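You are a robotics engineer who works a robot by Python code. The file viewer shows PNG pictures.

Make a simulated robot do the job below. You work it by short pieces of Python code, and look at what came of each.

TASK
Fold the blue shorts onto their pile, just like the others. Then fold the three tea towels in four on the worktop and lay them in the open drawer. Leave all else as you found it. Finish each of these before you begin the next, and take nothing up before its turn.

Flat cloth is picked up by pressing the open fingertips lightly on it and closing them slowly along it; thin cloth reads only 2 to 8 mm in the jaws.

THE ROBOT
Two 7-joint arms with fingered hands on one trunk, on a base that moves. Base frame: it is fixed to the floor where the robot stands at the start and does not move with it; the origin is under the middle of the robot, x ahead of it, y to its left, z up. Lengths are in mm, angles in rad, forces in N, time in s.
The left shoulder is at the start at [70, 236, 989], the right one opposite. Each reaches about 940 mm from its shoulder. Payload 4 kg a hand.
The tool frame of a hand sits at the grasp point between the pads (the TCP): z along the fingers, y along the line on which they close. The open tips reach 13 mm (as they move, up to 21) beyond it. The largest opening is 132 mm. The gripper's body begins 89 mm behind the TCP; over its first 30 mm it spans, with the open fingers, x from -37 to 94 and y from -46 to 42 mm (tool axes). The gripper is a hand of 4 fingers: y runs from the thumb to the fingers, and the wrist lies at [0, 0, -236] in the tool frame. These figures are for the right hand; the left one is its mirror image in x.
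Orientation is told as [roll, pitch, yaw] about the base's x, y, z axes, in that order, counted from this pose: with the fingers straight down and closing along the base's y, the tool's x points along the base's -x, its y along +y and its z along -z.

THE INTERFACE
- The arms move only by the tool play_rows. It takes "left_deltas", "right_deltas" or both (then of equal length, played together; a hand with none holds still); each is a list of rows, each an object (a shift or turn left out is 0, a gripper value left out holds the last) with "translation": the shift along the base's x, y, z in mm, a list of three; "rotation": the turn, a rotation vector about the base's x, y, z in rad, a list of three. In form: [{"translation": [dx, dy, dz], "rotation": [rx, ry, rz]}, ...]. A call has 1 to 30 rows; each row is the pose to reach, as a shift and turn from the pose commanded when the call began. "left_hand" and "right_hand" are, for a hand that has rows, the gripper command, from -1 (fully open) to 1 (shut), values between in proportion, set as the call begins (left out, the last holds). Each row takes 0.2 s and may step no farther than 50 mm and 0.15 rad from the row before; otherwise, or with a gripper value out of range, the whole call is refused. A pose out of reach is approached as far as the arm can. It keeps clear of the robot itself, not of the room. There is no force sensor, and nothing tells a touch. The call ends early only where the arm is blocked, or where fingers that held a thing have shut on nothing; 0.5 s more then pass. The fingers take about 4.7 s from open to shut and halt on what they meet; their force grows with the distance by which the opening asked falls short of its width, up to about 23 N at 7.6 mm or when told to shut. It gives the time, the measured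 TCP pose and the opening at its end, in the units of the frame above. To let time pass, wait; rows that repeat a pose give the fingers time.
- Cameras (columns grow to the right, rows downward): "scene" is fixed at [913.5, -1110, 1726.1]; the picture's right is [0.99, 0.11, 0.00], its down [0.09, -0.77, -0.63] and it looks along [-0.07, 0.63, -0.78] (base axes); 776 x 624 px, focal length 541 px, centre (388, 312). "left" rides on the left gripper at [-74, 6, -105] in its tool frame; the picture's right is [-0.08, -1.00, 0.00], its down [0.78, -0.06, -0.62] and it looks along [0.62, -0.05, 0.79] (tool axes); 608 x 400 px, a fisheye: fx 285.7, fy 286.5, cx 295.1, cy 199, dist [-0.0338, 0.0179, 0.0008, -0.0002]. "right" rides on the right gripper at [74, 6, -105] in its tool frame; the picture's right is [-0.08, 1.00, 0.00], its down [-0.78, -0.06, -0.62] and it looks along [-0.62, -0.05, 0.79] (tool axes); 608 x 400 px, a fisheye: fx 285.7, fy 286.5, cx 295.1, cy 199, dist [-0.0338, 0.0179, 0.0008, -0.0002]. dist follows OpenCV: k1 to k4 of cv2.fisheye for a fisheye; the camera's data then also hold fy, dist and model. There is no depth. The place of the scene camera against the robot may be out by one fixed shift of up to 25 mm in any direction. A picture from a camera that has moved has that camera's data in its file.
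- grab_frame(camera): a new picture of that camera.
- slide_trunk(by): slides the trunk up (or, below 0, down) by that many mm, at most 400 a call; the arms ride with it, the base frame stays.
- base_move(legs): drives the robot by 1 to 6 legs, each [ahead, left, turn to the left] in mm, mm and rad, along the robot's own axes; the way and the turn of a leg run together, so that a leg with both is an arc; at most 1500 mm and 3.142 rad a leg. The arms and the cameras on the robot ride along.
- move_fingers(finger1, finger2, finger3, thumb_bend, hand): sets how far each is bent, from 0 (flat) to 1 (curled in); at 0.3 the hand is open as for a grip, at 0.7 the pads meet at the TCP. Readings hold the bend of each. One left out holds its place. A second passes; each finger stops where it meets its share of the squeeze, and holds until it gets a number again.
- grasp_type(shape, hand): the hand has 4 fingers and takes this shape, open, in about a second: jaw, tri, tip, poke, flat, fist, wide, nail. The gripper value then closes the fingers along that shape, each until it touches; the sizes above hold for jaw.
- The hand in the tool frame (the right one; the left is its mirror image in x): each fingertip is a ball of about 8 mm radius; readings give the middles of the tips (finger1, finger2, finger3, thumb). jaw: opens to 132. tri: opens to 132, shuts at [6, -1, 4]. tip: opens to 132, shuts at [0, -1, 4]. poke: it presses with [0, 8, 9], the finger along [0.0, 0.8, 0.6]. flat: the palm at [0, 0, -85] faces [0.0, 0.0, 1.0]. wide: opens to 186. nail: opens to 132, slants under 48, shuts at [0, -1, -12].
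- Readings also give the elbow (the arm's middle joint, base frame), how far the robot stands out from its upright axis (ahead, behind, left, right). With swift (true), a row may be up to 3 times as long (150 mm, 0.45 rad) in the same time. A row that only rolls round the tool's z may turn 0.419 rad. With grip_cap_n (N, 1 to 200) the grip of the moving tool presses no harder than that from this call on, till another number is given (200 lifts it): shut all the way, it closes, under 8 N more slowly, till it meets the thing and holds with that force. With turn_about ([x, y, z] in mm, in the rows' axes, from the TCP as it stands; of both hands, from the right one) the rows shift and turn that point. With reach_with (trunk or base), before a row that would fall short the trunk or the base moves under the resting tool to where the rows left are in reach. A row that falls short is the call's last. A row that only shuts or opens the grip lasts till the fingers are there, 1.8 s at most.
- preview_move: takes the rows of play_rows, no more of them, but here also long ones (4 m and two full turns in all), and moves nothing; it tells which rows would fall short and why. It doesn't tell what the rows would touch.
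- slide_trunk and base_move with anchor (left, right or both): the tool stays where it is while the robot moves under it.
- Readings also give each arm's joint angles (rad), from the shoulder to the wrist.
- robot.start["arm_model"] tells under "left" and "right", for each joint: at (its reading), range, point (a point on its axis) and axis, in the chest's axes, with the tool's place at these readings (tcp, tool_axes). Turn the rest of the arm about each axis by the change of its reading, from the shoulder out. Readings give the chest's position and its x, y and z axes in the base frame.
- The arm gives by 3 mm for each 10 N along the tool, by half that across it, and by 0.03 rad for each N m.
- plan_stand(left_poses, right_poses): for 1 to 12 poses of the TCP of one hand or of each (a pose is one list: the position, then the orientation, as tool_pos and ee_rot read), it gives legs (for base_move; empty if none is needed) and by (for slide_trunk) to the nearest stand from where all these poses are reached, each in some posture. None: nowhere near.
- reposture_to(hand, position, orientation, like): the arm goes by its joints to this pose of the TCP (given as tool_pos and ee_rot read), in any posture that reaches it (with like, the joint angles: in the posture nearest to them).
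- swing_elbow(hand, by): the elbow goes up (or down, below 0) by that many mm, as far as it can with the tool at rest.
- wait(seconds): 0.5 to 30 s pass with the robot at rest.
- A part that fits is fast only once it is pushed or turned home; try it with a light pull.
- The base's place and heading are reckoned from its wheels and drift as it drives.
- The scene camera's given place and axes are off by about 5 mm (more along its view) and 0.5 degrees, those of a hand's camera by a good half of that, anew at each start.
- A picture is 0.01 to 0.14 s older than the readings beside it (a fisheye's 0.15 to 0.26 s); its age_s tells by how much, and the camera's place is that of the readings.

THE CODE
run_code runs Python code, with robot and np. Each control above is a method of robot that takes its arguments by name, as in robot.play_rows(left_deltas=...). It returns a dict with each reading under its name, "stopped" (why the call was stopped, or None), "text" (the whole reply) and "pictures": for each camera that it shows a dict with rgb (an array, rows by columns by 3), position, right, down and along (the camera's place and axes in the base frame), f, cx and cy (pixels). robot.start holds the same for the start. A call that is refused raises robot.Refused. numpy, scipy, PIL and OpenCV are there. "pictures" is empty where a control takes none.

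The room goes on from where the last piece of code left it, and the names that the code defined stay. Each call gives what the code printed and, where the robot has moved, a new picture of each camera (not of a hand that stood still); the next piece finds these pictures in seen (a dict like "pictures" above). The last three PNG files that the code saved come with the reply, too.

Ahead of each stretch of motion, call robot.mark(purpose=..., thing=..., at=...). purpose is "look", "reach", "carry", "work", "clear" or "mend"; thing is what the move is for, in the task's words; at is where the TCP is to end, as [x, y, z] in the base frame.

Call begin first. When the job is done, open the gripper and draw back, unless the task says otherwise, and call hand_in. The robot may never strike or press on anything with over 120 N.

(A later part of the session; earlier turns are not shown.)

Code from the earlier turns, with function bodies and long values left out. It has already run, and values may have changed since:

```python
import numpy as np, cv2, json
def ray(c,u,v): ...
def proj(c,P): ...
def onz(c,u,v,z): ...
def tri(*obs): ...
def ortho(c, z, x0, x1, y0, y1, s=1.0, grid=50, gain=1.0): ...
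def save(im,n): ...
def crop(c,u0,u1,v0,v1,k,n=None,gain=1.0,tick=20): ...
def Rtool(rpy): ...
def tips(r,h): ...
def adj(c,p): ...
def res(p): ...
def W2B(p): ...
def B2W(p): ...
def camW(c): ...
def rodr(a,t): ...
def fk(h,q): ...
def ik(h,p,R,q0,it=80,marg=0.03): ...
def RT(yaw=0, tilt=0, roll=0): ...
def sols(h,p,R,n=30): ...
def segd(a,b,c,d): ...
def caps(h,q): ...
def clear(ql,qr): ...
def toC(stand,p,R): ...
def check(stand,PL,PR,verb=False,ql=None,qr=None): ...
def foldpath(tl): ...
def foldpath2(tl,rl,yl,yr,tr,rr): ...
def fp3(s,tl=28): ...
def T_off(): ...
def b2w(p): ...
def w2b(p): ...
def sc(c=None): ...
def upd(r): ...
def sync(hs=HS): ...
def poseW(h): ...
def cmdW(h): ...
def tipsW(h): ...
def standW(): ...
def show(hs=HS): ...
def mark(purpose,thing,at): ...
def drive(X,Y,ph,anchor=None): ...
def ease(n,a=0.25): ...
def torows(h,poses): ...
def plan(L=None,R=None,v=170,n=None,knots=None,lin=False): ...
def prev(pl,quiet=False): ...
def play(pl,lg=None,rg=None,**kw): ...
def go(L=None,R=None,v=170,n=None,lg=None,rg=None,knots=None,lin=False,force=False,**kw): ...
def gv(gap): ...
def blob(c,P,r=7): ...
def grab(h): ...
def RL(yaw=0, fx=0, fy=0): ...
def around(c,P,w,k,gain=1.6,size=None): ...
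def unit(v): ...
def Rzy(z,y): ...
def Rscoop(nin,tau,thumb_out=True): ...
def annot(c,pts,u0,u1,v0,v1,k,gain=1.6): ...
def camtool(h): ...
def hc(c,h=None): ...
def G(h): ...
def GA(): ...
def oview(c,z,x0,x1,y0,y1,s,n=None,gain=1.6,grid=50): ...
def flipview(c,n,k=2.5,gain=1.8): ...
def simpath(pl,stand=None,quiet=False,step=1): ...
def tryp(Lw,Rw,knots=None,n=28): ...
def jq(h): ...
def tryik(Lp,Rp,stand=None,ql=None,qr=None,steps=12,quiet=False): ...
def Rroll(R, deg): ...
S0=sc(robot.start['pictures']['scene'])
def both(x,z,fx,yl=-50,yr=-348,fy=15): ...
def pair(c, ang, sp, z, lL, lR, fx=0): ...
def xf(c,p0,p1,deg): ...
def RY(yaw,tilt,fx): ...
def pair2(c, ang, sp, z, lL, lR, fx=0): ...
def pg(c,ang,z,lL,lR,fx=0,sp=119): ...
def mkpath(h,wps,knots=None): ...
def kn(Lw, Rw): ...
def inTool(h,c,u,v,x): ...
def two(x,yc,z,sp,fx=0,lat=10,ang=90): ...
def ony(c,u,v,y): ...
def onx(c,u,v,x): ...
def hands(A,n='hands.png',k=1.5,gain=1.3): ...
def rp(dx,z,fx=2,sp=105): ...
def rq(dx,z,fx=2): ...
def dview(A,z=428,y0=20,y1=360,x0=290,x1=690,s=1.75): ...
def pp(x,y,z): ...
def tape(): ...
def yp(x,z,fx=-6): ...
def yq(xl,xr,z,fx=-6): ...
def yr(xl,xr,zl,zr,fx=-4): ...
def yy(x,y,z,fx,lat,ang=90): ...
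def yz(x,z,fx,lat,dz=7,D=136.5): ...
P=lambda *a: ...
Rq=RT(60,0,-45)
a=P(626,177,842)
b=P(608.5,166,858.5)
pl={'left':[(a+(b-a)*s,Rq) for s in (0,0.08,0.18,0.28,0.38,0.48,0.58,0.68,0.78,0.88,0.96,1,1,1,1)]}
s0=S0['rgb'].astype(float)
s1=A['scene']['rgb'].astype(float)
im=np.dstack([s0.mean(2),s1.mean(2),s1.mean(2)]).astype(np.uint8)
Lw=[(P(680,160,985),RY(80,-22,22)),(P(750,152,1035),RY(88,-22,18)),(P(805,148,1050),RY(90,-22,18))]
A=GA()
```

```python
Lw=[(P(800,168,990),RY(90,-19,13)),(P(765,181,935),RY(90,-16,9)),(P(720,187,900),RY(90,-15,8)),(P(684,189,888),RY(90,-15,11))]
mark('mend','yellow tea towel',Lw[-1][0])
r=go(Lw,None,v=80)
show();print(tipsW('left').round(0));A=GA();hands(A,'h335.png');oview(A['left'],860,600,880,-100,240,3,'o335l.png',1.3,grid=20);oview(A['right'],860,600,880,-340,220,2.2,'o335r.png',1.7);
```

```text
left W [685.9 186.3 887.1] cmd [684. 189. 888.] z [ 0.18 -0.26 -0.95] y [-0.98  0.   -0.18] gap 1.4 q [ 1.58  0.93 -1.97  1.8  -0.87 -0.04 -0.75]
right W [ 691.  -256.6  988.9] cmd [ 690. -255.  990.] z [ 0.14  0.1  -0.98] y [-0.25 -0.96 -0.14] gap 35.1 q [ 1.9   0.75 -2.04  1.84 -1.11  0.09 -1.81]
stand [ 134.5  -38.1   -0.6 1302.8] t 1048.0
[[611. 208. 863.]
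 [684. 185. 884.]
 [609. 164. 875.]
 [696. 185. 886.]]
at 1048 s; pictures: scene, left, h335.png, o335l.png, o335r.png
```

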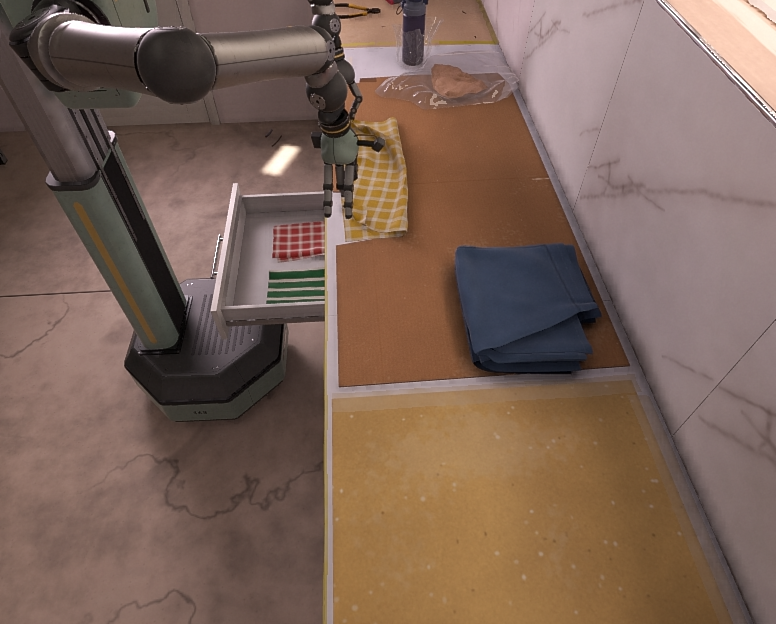

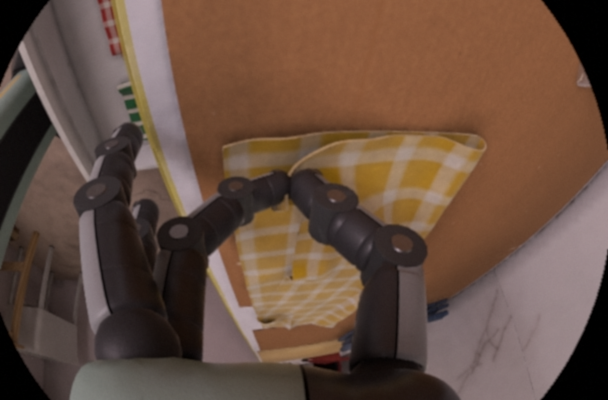

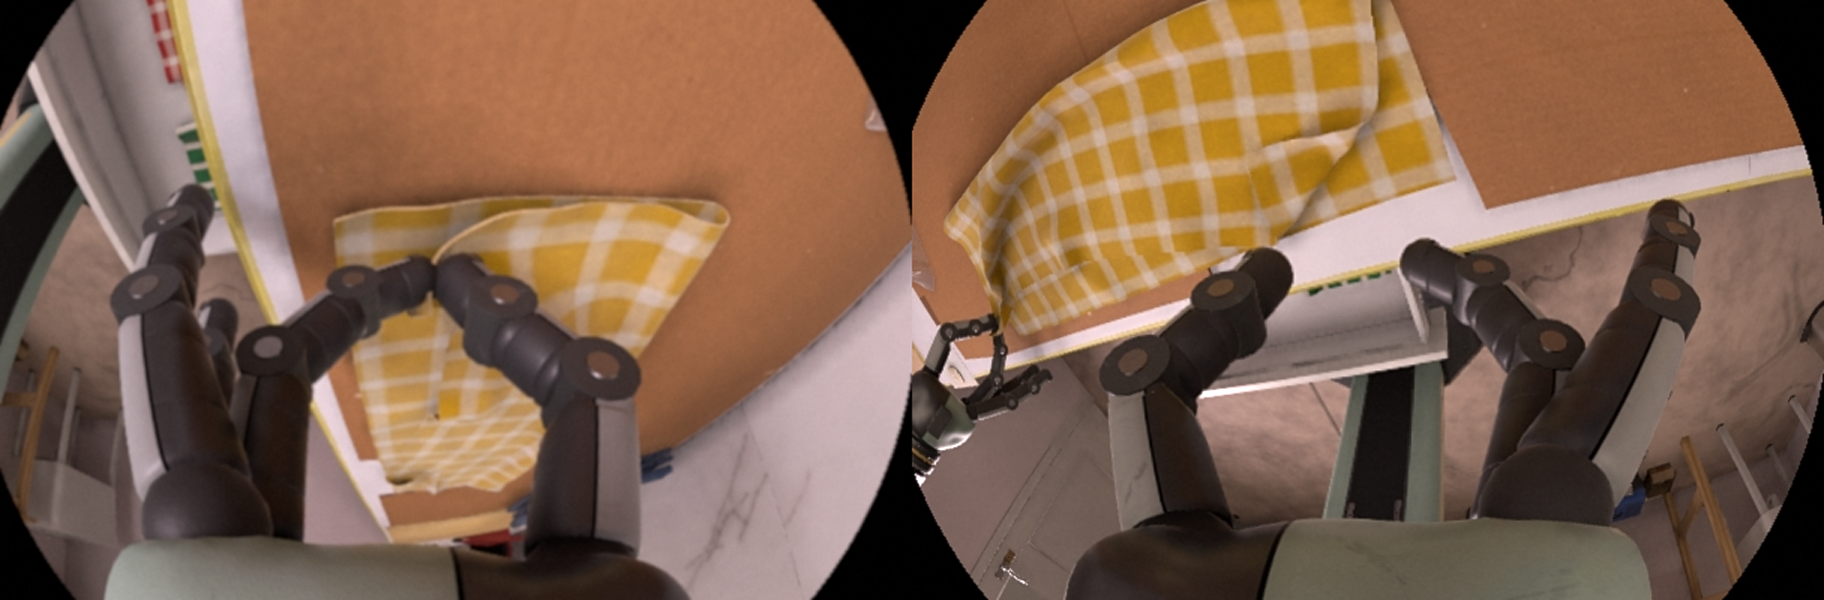

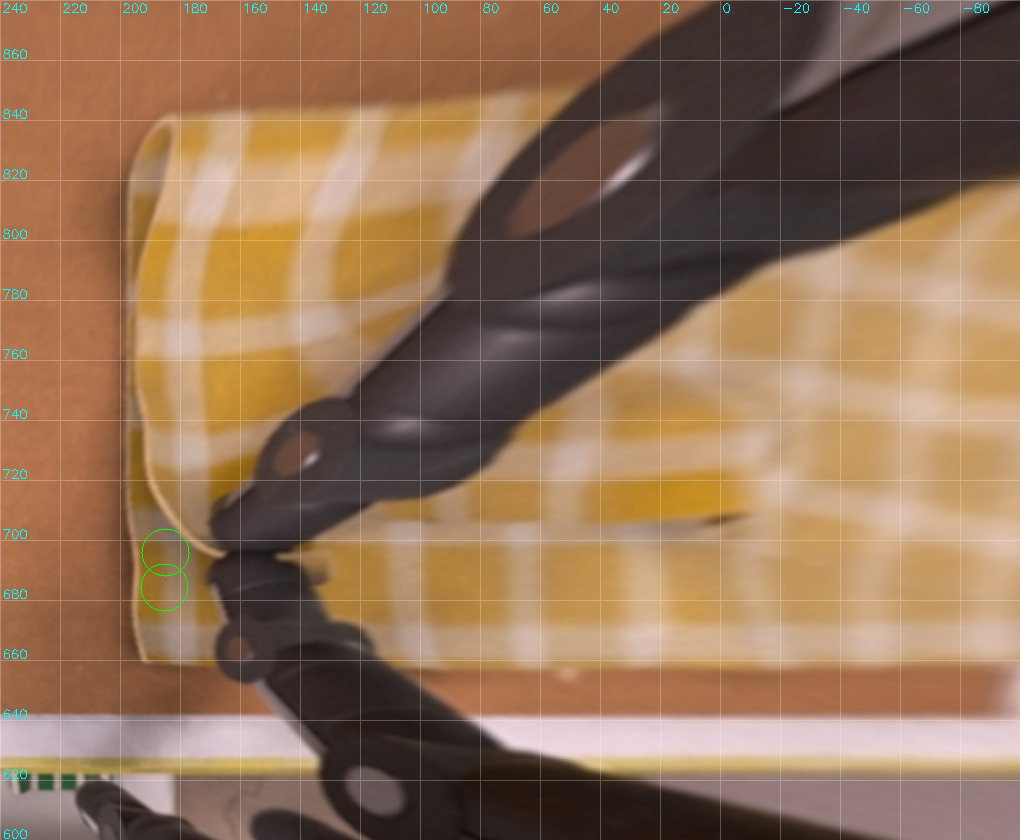

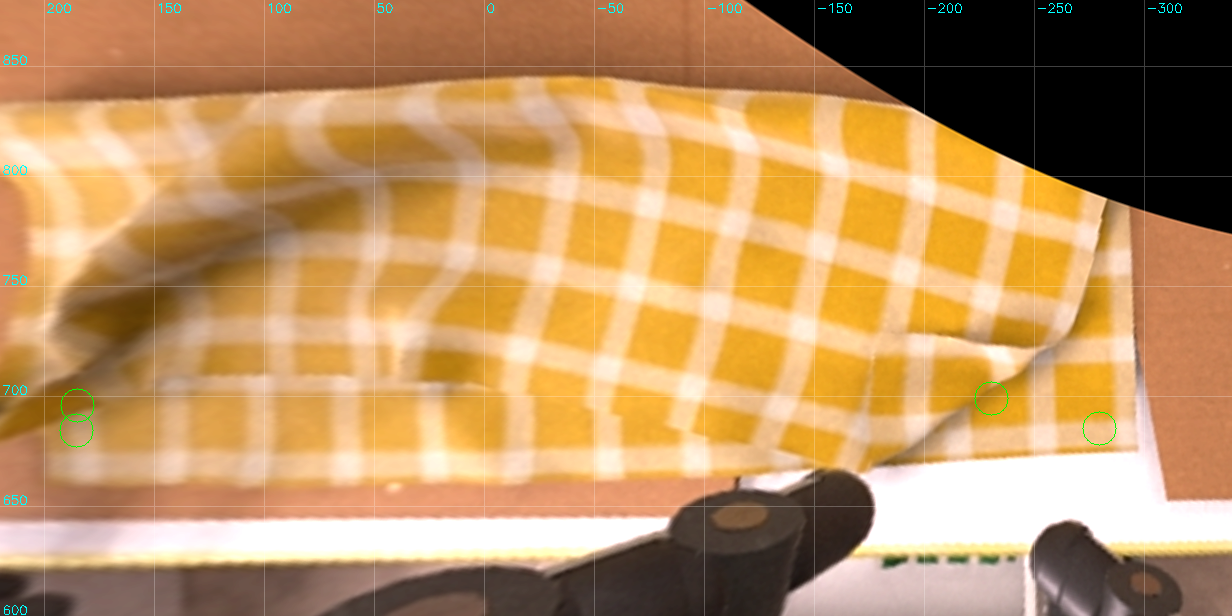

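```python
Rs=RT(-50,0,42);print(Rs[:,2].round(2),Rs[:,1].round(2))
Lw=[(P(735,180,965),RY(90,-18,12)),(P(775,160,1040),RY(90,-20,15)),(P(795,140,1095),RY(90,-22,18))]
Rw=[(P(665,-250,990),RL(95,10,10)),(P(645,-220,975),RL(20,16,18)),(P(635,-180,940),Rs)]
q=tryik(Lw+[Lw[-1],(P(840,170,1000),RY(90,-18,15)),(P(684,189,888),RY(90,-15,11))],Rw+[(P(695,-125,895),Rs),(P(845,-170,1000),RT(-60,0,25)),(P(690,-165,892),RT(-60,0,35))])
print(tryp(Lw,Rw,kn(Lw,Rw),28))
```

```text
[ 0.51  0.43 -0.74] [0.57 0.48 0.67]
[np.float64(0.1), np.float64(0.0)] clr 341 [ 1.7   0.88 -1.91  1.68 -0.95  0.12 -0.77] [ 1.79  0.87 -1.9   1.94 -1.14  0.01 -0.59]
[np.float64(0.1), np.float64(0.0)] clr 341 [ 1.79  0.81 -1.85  1.59 -1.01  0.21 -0.76] [ 1.62  0.99 -1.77  2.09 -1.01 -0.16  0.73]
[np.float64(0.0), np.float64(0.1)] clr 330 [ 1.86  0.78 -1.81  1.56 -1.04  0.25 -0.75] [ 1.28  1.11 -1.74  2.23 -0.51 -0.5   1.59]
[np.float64(0.0), np.float64(0.3)] clr 286 [ 1.86  0.78 -1.81  1.56 -1.04  0.25 -0.75] [ 1.24  0.85 -1.75  1.96 -0.45 -0.5   1.58]
[np.float64(0.0), np.float64(0.1)] clr 256 [ 1.72  0.64 -1.91  1.25 -0.96  0.28 -0.89] [ 1.57  0.51 -1.63  1.32 -1.09 -0.1   1.83]
[np.float64(0.0), np.float64(0.2)] clr 276 [ 1.57  0.92 -1.95  1.78 -0.87 -0.04 -0.76] [ 1.27  0.85 -1.71  1.98 -0.69 -0.58  1.85]
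n 32 right hand would fall short: row 23, 24, 25, 26, 27, 28, 29, 30 (row 23: joint 3, 7 at its end (1 is at the shoulder); short by 3.0 mm and 1.518 rad; another posture of the arm reaches the last pose; with reach_with the robot looks for a place from which the rows are in reach)
False
at 1048 s; pictures: scene
```

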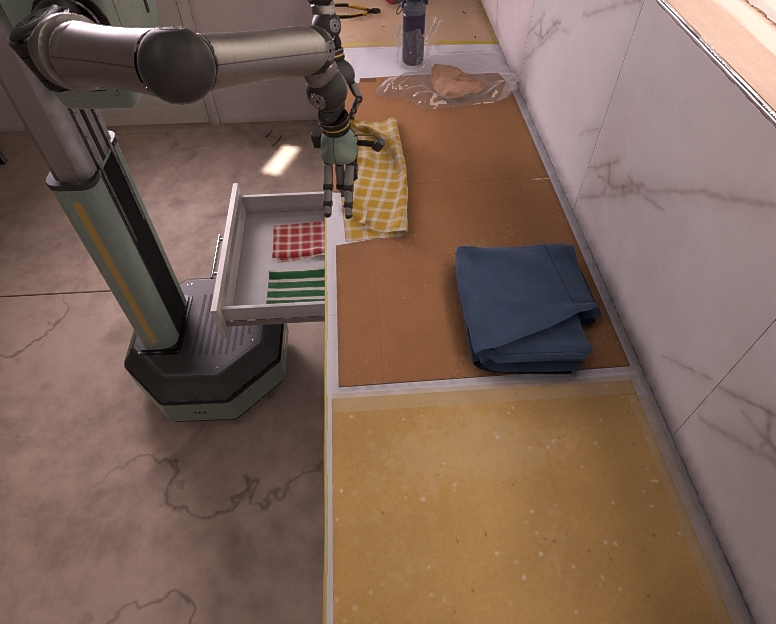

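```python
Rw=[(P(672,-255,992),RL(125,9,9)),(P(655,-245,988),RL(80,12,12)),(P(642,-232,978),RL(30,16,18))]
if tryp(Lw,Rw,kn(Lw,Rw),18):
    mark('mend','yellow tea towel',Lw[-1][0])
    r=go(Lw,Rw,v=170,knots=kn(Lw,Rw))
    A2=A;show();A=GA();hands(A,'h336.png');oview(A['scene'],860,580,900,-340,240,2.2,'o336.png',1.3);
```

```text
n 21 every row is in reach
left W [ 797.  137. 1095.] cmd [ 795.  140. 1095.] z [ 0.29 -0.38 -0.88] y [-0.95  0.   -0.31] gap 1.4 q [ 1.85  0.8  -1.79  1.59 -1.05  0.24 -0.74]
right W [ 643.7 -234.7  977.2] cmd [ 642. -232.  978.] z [ 0.28  0.3  -0.91] y [-0.48  0.87  0.14] gap 35.1 q [ 1.64  1.04 -1.79  2.12 -1.   -0.15  0.54]
stand [ 134.5  -38.1   -0.6 1304.5] t 1053.9
at 1054 s; pictures: scene, right, left, h336.png, o336.png
```

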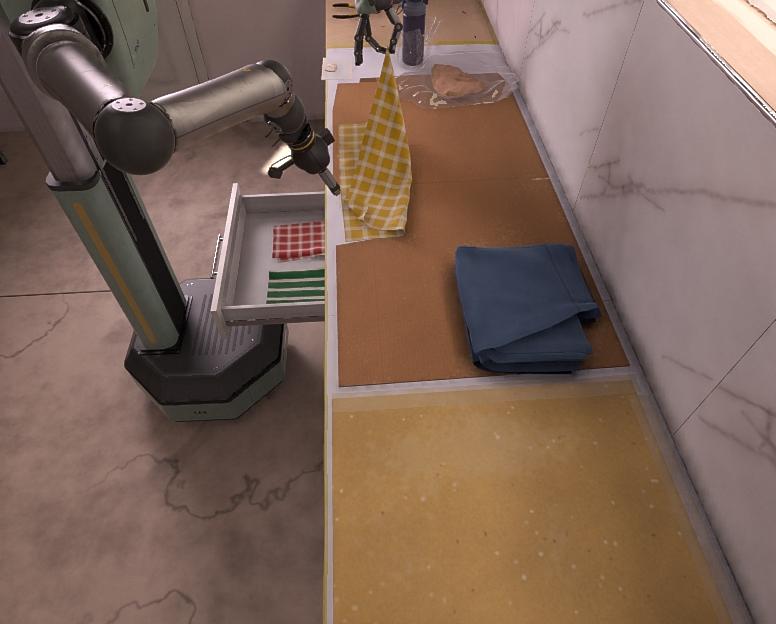

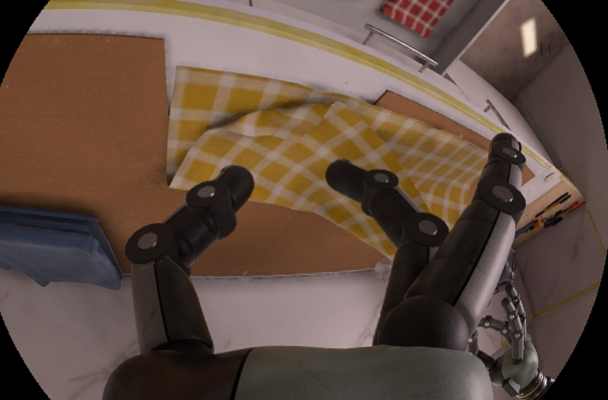

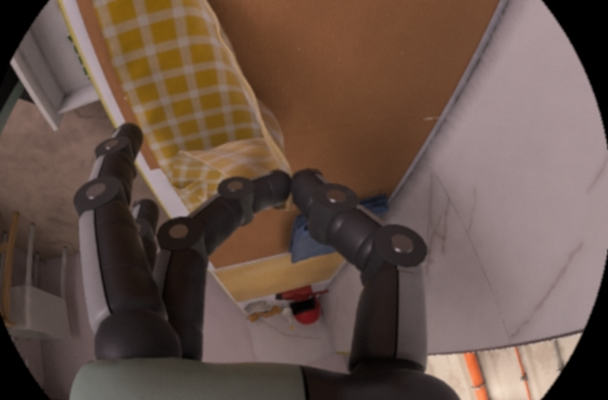

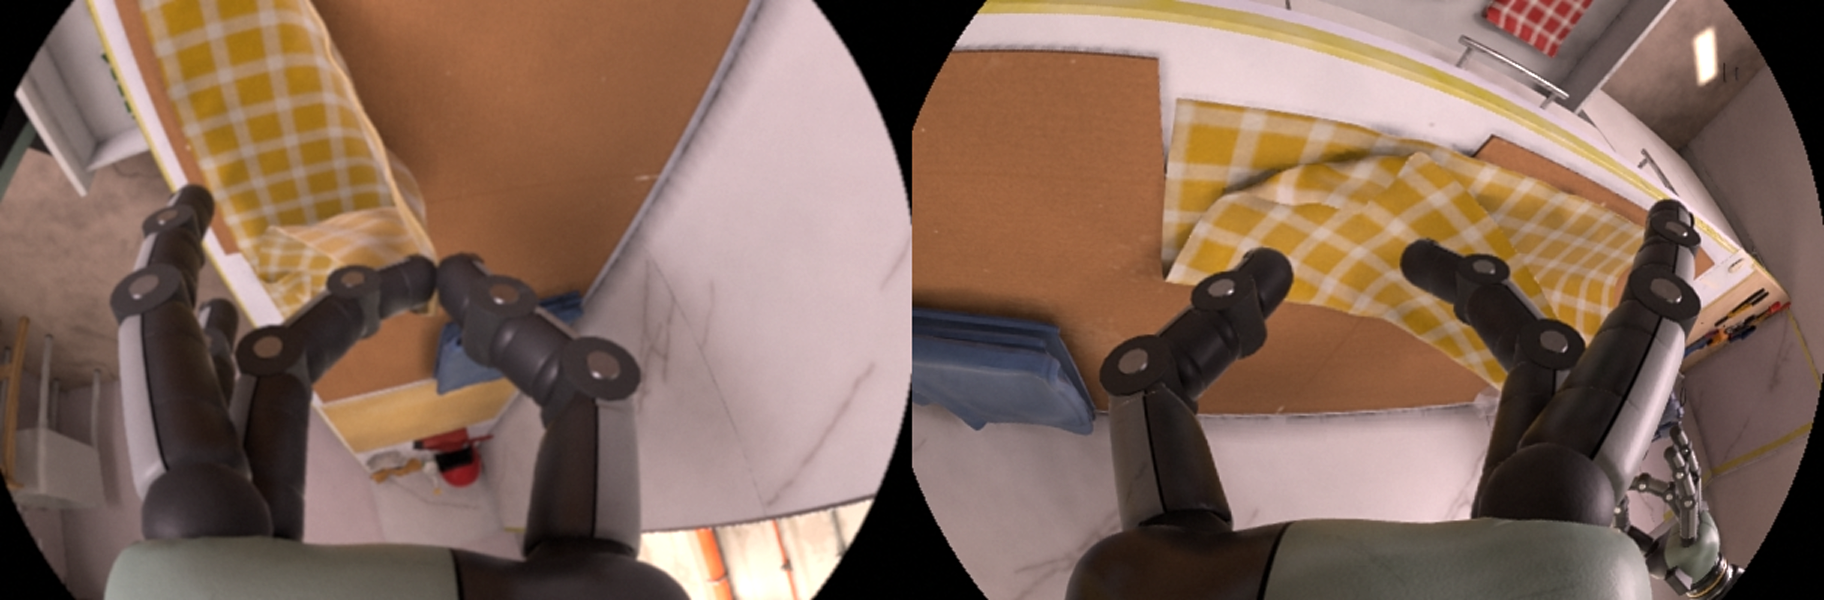

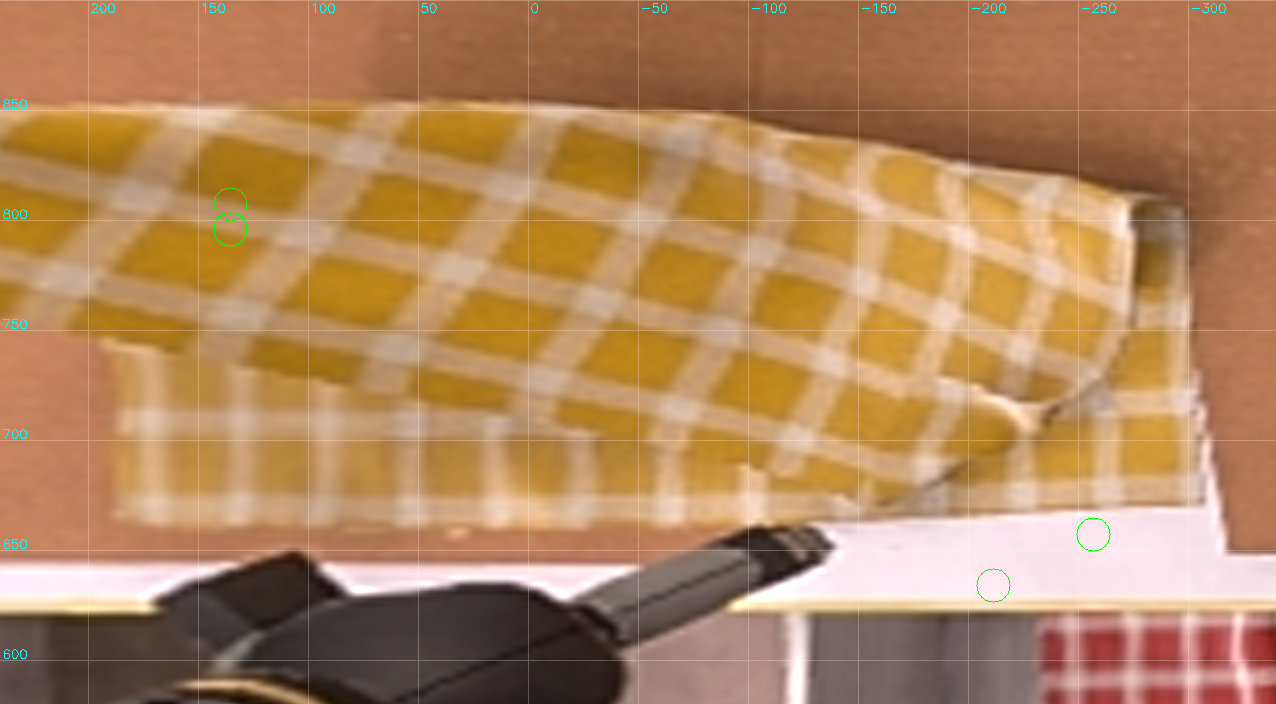

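```python
crop(A['right'],160,440,55,235,5,'c337r.png',1.7);crop(A['scene'],330,420,150,245,10,'c337s.png',1.3,tick=10);crop(A['left'],140,300,110,230,7,'c337l.png',1.3);
```

```text
at 1054 s; pictures: c337r.png, c337s.png, c337l.png
```

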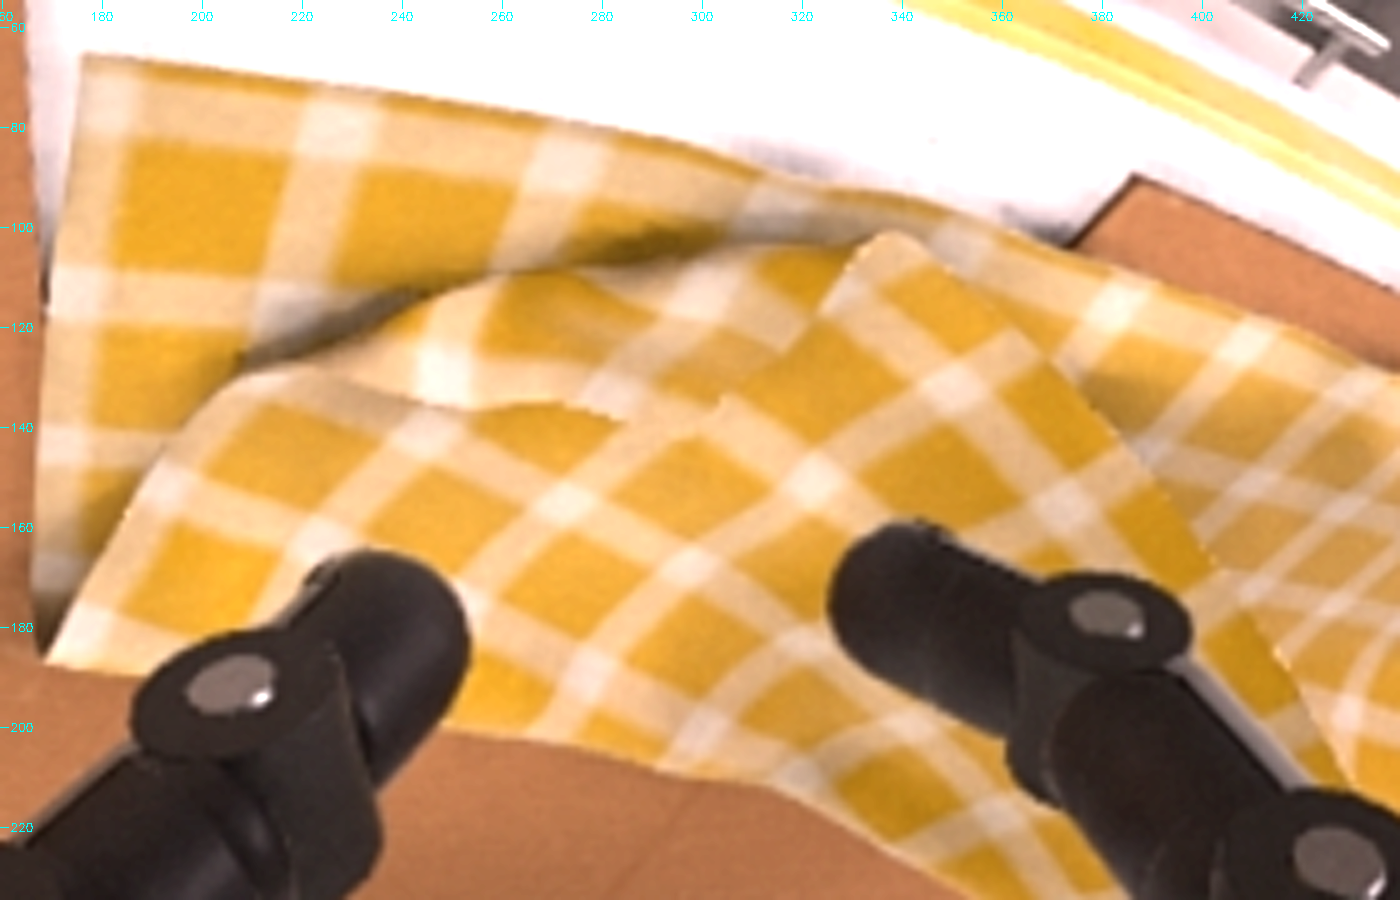

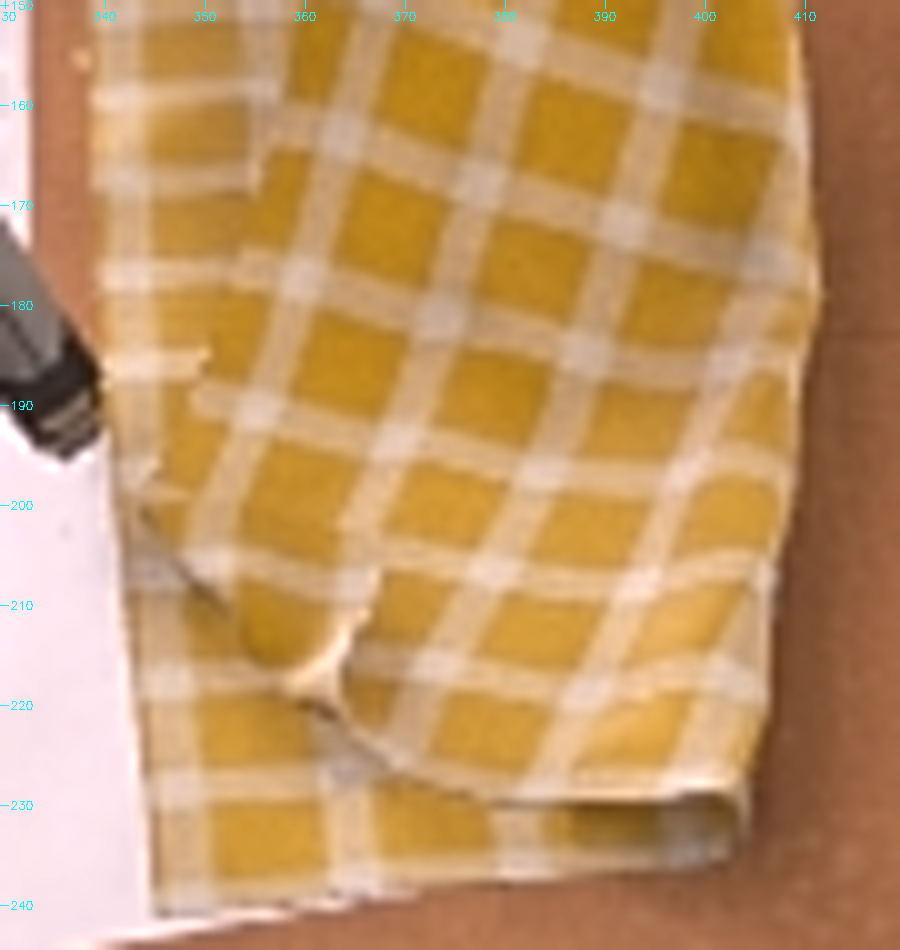

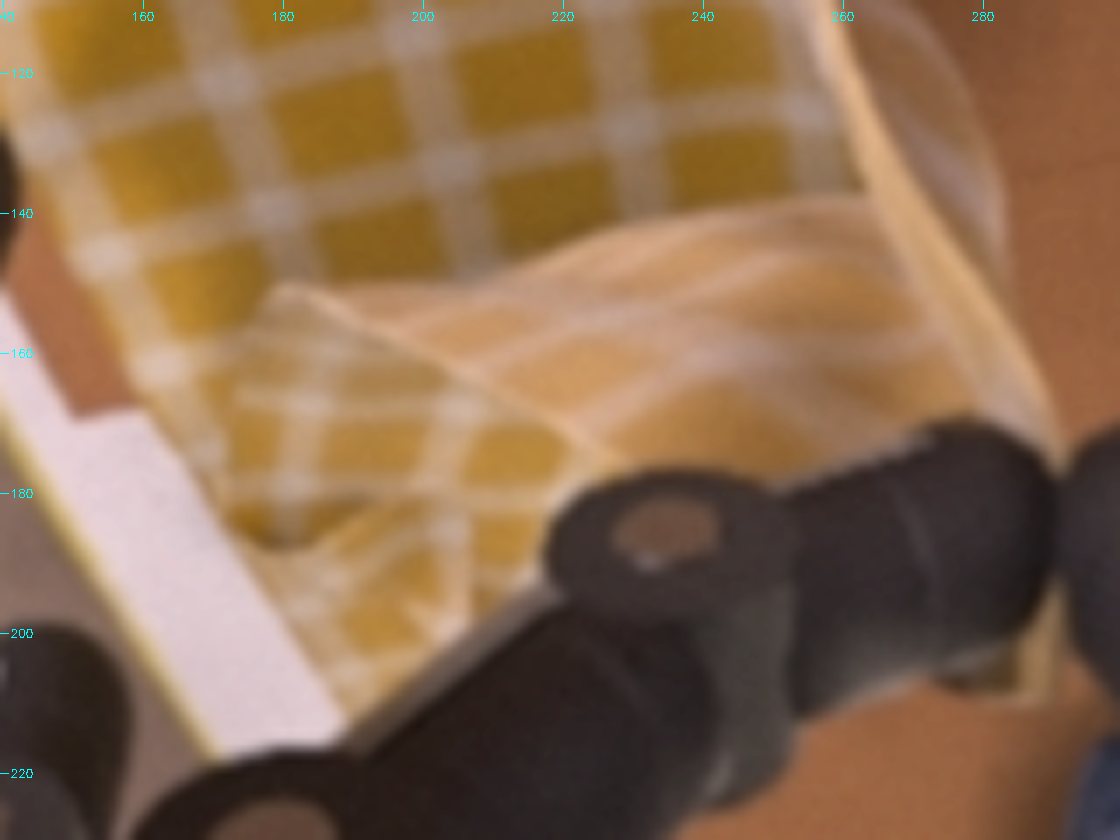

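```python
R_,S_,L_=A['right'],A['scene'],A['left']
print('10x9',tri((R_,351,131),(S_,355,190.5)))
print('9x9',tri((R_,374,156),(S_,360,177)))
print('hem10',tri((R_,365,124),(S_,349,189)))
print('hem9',tri((R_,388,148),(S_,353.5,176)))
print('fold end',tri((R_,338,100),(S_,343,199)))
print('flap tip',tri((R_,303,135),(S_,368,204)))
print('10x8',tri((R_,324,151),(S_,369,193.5)))
print('flap hump',tri((R_,248,128),(S_,361,218)))
```

```text
10x9 (array([ 700.2, -119.9,  859.2]), [0.7, 0.7])
9x9 (array([714.8, -82.8, 873.1]), [1.2, 1.2])
hem10 (array([ 685.2, -112.5,  859.8]), [1.4, 1.4])
hem9 (array([698.3, -74.9, 872.2]), [1.9, 1.9])
fold end (array([ 668.5, -155.2,  860.3]), [0.9, 0.9])
flap tip (array([ 731.4, -158.6,  846.1]), [1.3, 1.3])
10x8 (array([ 735.4, -134. ,  859.9]), [1.7, 1.7])
flap hump (array([ 713.2, -228.5,  865.4]), [4.7, 4.7])
at 1054 s; pictures: none, as the robot has not moved
```

```python
RLf=RT(155,0,0);RRf=RT(25,0,0)
Lw=[(P(865,150,1020),RY(90,-20,22)),(P(925,160,945),RY(90,-18,28))]
mark('mend','yellow tea towel',Lw[-1][0])
if tryp(Lw,None,None,10):
    r=go(Lw,None,v=120)
    r=play({'left':[Lw[-1]]*3},lg=gv(42))
    Lw=[(P(880,162,985),RY(100,-14,22)),(P(760,162,975),RL(135,8,-5)),(P(682,160,912),RLf)]
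    Rw=[(P(660,-245,965),RL(28,12,13)),(P(680,-258,940),RL(26,5,5)),(P(693,-265,910),RRf)]
    mark('reach','yellow tea towel',Lw[-1][0])
    r=go(Lw,Rw,v=150,knots=kn(Lw,Rw),rg=gv(42))
    show();A=GA();hands(A,'h338.png')
    a=oview(A['left'],857,620,780,90,230,4.5,None,1.3,grid=20);b=oview(A['right'],853,620,780,-335,-195,4.5,None,1.7,grid=20);save(np.hstack([a,b]),'o338h.png')
```

```text
n 10 every row is in reach
left W [683.  158.5 911.9] cmd [682. 160. 912.] z [-0. -0. -1.] y [-0.43 -0.9   0.  ] gap 41.6 q [ 1.67  0.61 -1.97  1.65 -1.23  0.06  0.6 ]
right W [ 694.4 -266.3  909.9] cmd [ 693. -265.  910.] z [ 0. -0. -1.] y [-0.42  0.91 -0.  ] gap 41.9 q [ 1.64  0.62 -1.93  1.58 -1.25  0.05  0.51]
stand [ 134.5  -38.1   -0.6 1303.1] t 1063.2
at 1063 s; pictures: scene, right, left, h338.png, o338h.png
```

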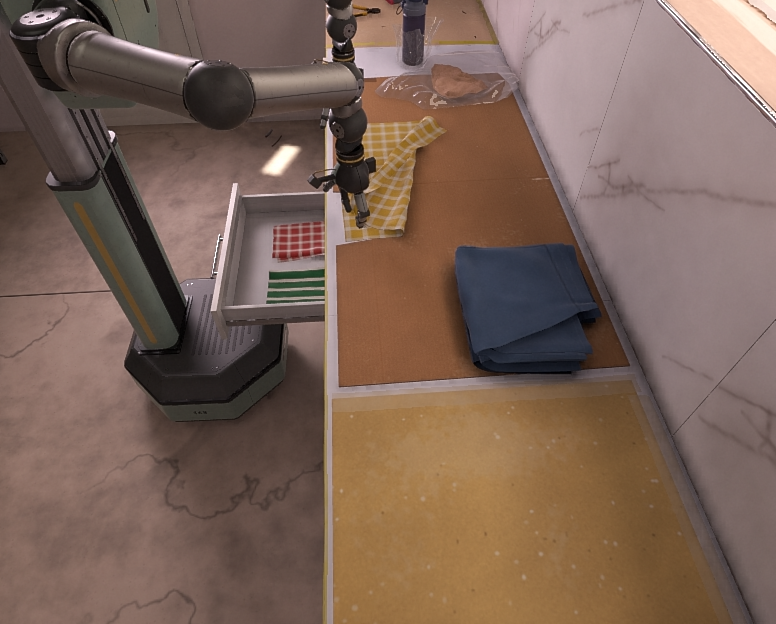

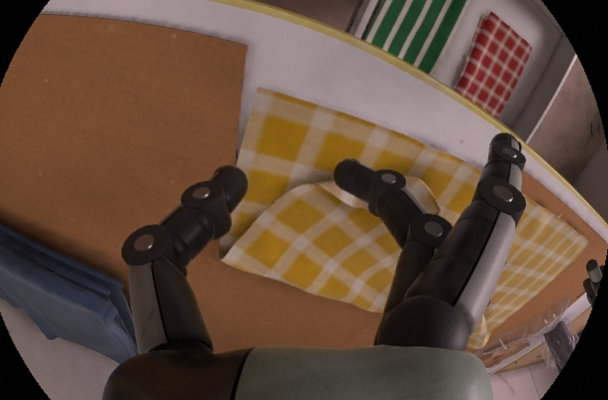

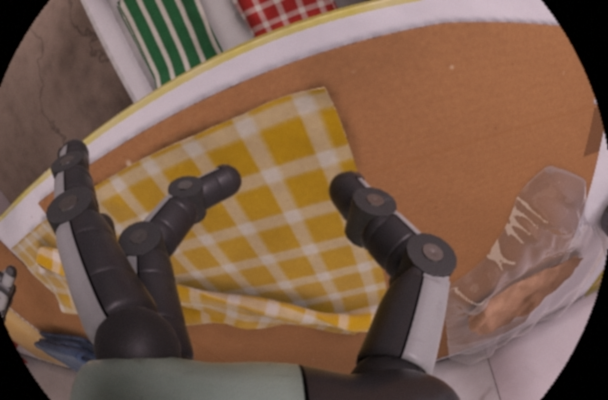

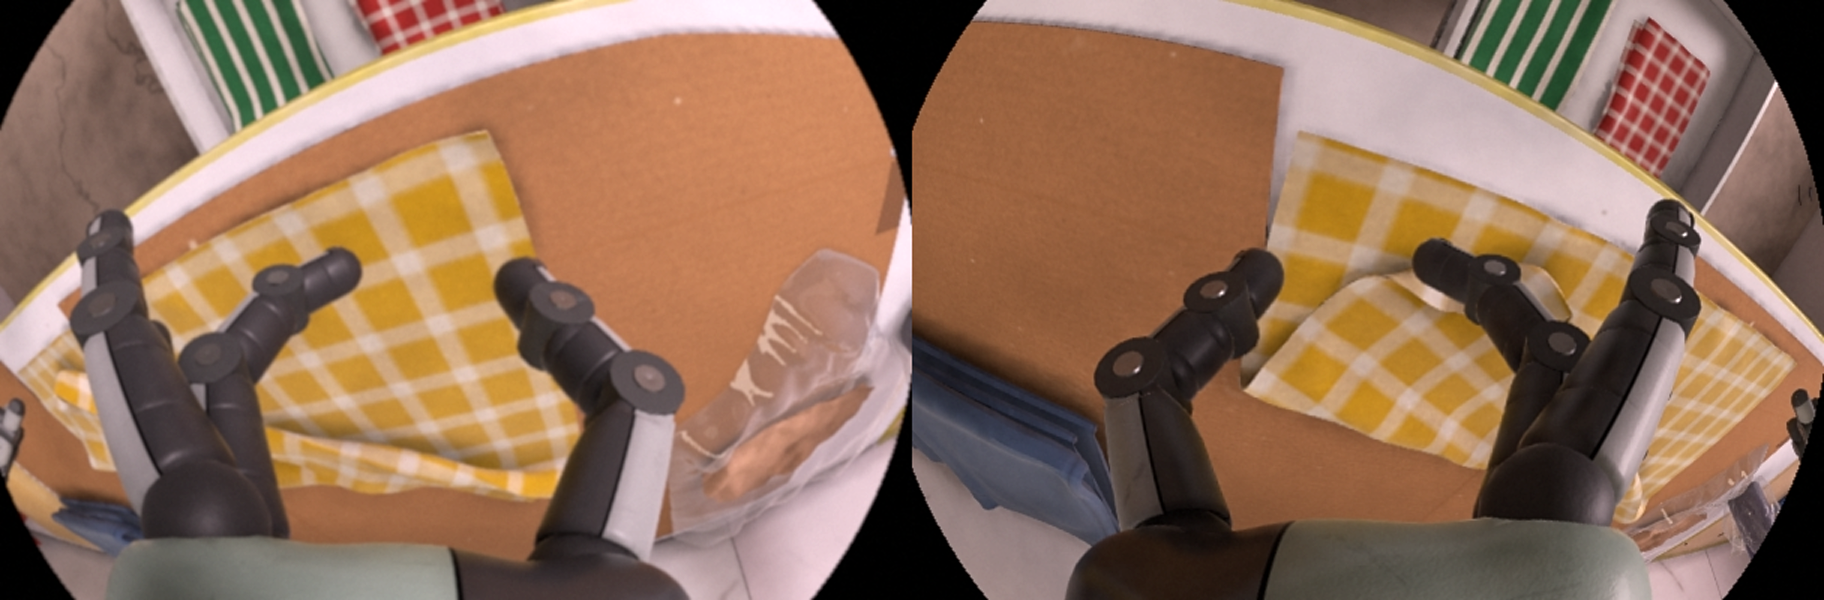

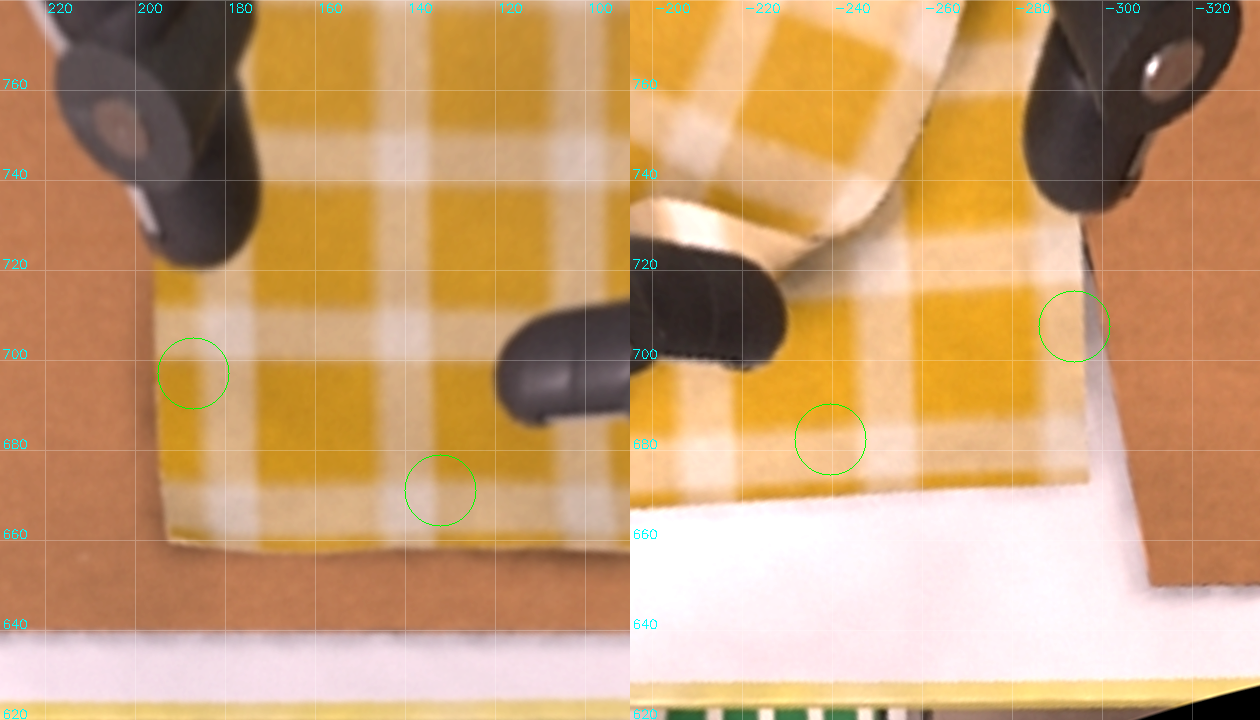

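```python
Lw=[(P(680,156,885),RLf),(P(679,156,874),RLf)];Rw=[(P(692,-255,882),RRf),(P(691.5,-254,870),RRf)]
mark('reach','yellow tea towel',Rw[-1][0])
r=go(Lw,Rw,n=6,knots=[0.7,1])
show()
r=play({'left':[Lw[-1]]*10,'right':[Rw[-1]]*10},lg=1,rg=1)
show();A=GA();a=crop(A['left'],190,400,90,270,4,None,1.4);b=crop(A['right'],190,400,90,270,4,None,1.7);save(np.hstack([a,b]),'c339.png')
```

```text
left W [680.4 153.9 873.6] cmd [679. 156. 874.] z [-0. -0. -1.] y [-0.43 -0.9   0.  ] gap 41.6 q [ 1.6   0.59 -1.99  1.61 -1.17  0.01  0.59]
right W [ 692.8 -255.3  869.1] cmd [ 691.5 -254.   870. ] z [ 0. -0. -1.] y [-0.42  0.91 -0.  ] gap 41.9 q [ 1.56  0.58 -1.94  1.53 -1.19  0.    0.5 ]
stand [ 134.5  -38.1   -0.6 1303.1] t 1064.9
left W [680.6 153.8 873.8] cmd [679. 156. 874.] z [-0. -0. -1.] y [-0.43 -0.9   0.  ] gap 0.0 q [ 1.6   0.59 -1.99  1.61 -1.17  0.01  0.59]
right W [ 692.9 -255.4  869.4] cmd [ 691.5 -254.   870. ] z [ 0.  0. -1.] y [-0.42  0.91  0.  ] gap 0.0 q [ 1.56  0.58 -1.94  1.53 -1.19  0.    0.5 ]
stand [ 134.5  -38.1   -0.6 1303.1] t 1070.2
at 1070 s; pictures: scene, right, left, c339.png
```

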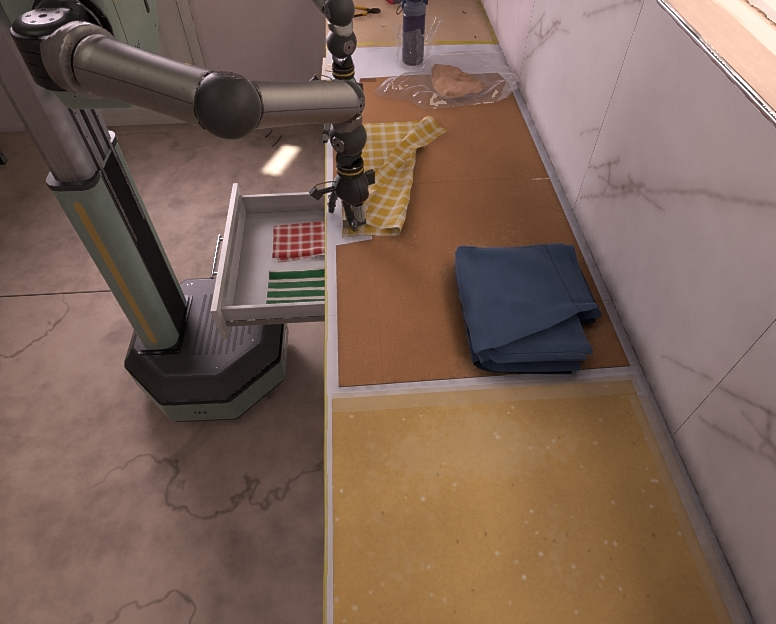

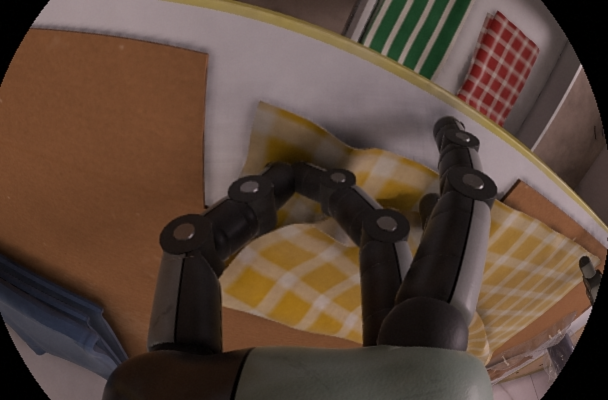

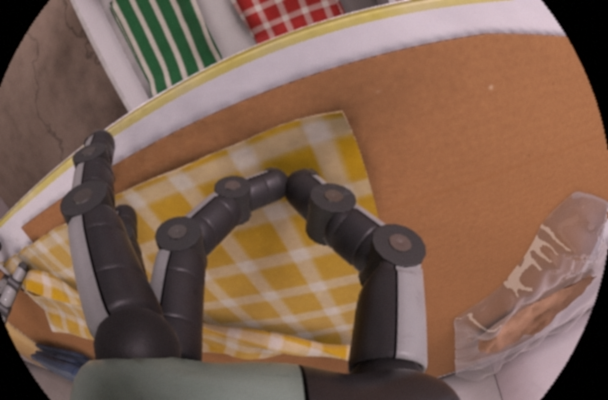

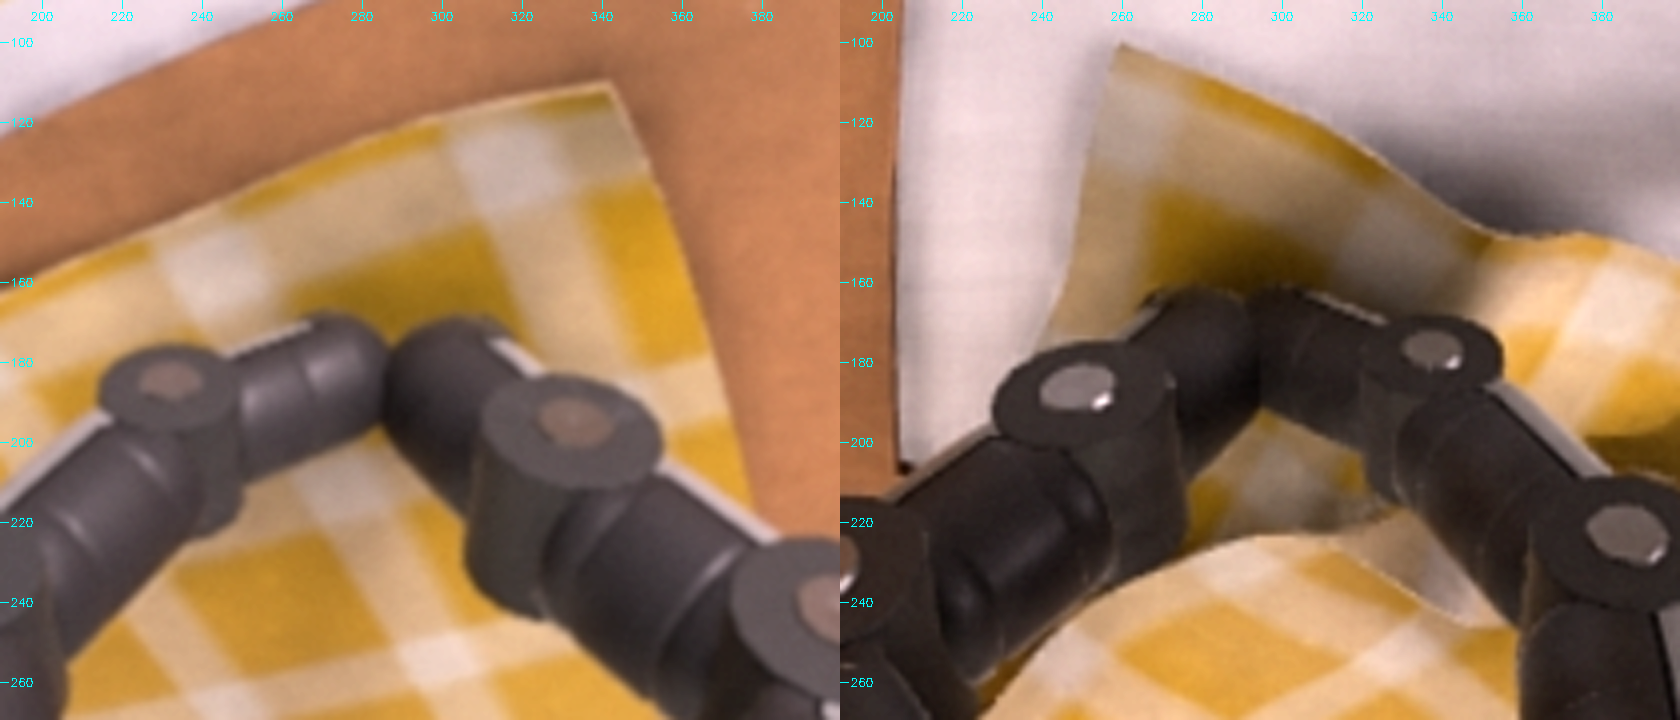

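```python
RLf=RT(155,0,-3);RRf=RT(25,0,-3)
mark('mend','yellow tea towel',P(691.5,-253,866.5))
r=play({'left':[Lw[-1]]*8,'right':[Rw[-1]]*8},lg=gv(46),rg=gv(46))
Lw=[(P(679.5,154,870),RLf)];Rw=[(P(692,-251,866.5),RRf)]
r=go(Lw,Rw,n=3)
show();A=GA()
a=oview(A['left'],857,620,780,90,230,4.5,None,1.3,grid=20);b=oview(A['right'],853,620,780,-335,-195,4.5,None,1.7,grid=20);save(np.hstack([a,b]),'o340h.png')
```

```text
left W [680.4 152.2 871.5] cmd [679.5 154.  870. ] z [ 0.02  0.04 -1.  ] y [-0.43 -0.9  -0.04] gap 46.4 q [ 1.6   0.56 -2.    1.61 -1.19 -0.03  0.62]
right W [ 693.1 -251.6  869. ] cmd [ 692.  -251.   866.5] z [ 0.02 -0.04 -1.  ] y [-0.42  0.9  -0.04] gap 45.4 q [ 1.56  0.55 -1.95  1.53 -1.21 -0.04  0.53]
stand [ 134.5  -38.2   -0.6 1303.3] t 1074.2
at 1074 s; pictures: scene, right, left, o340h.png
```

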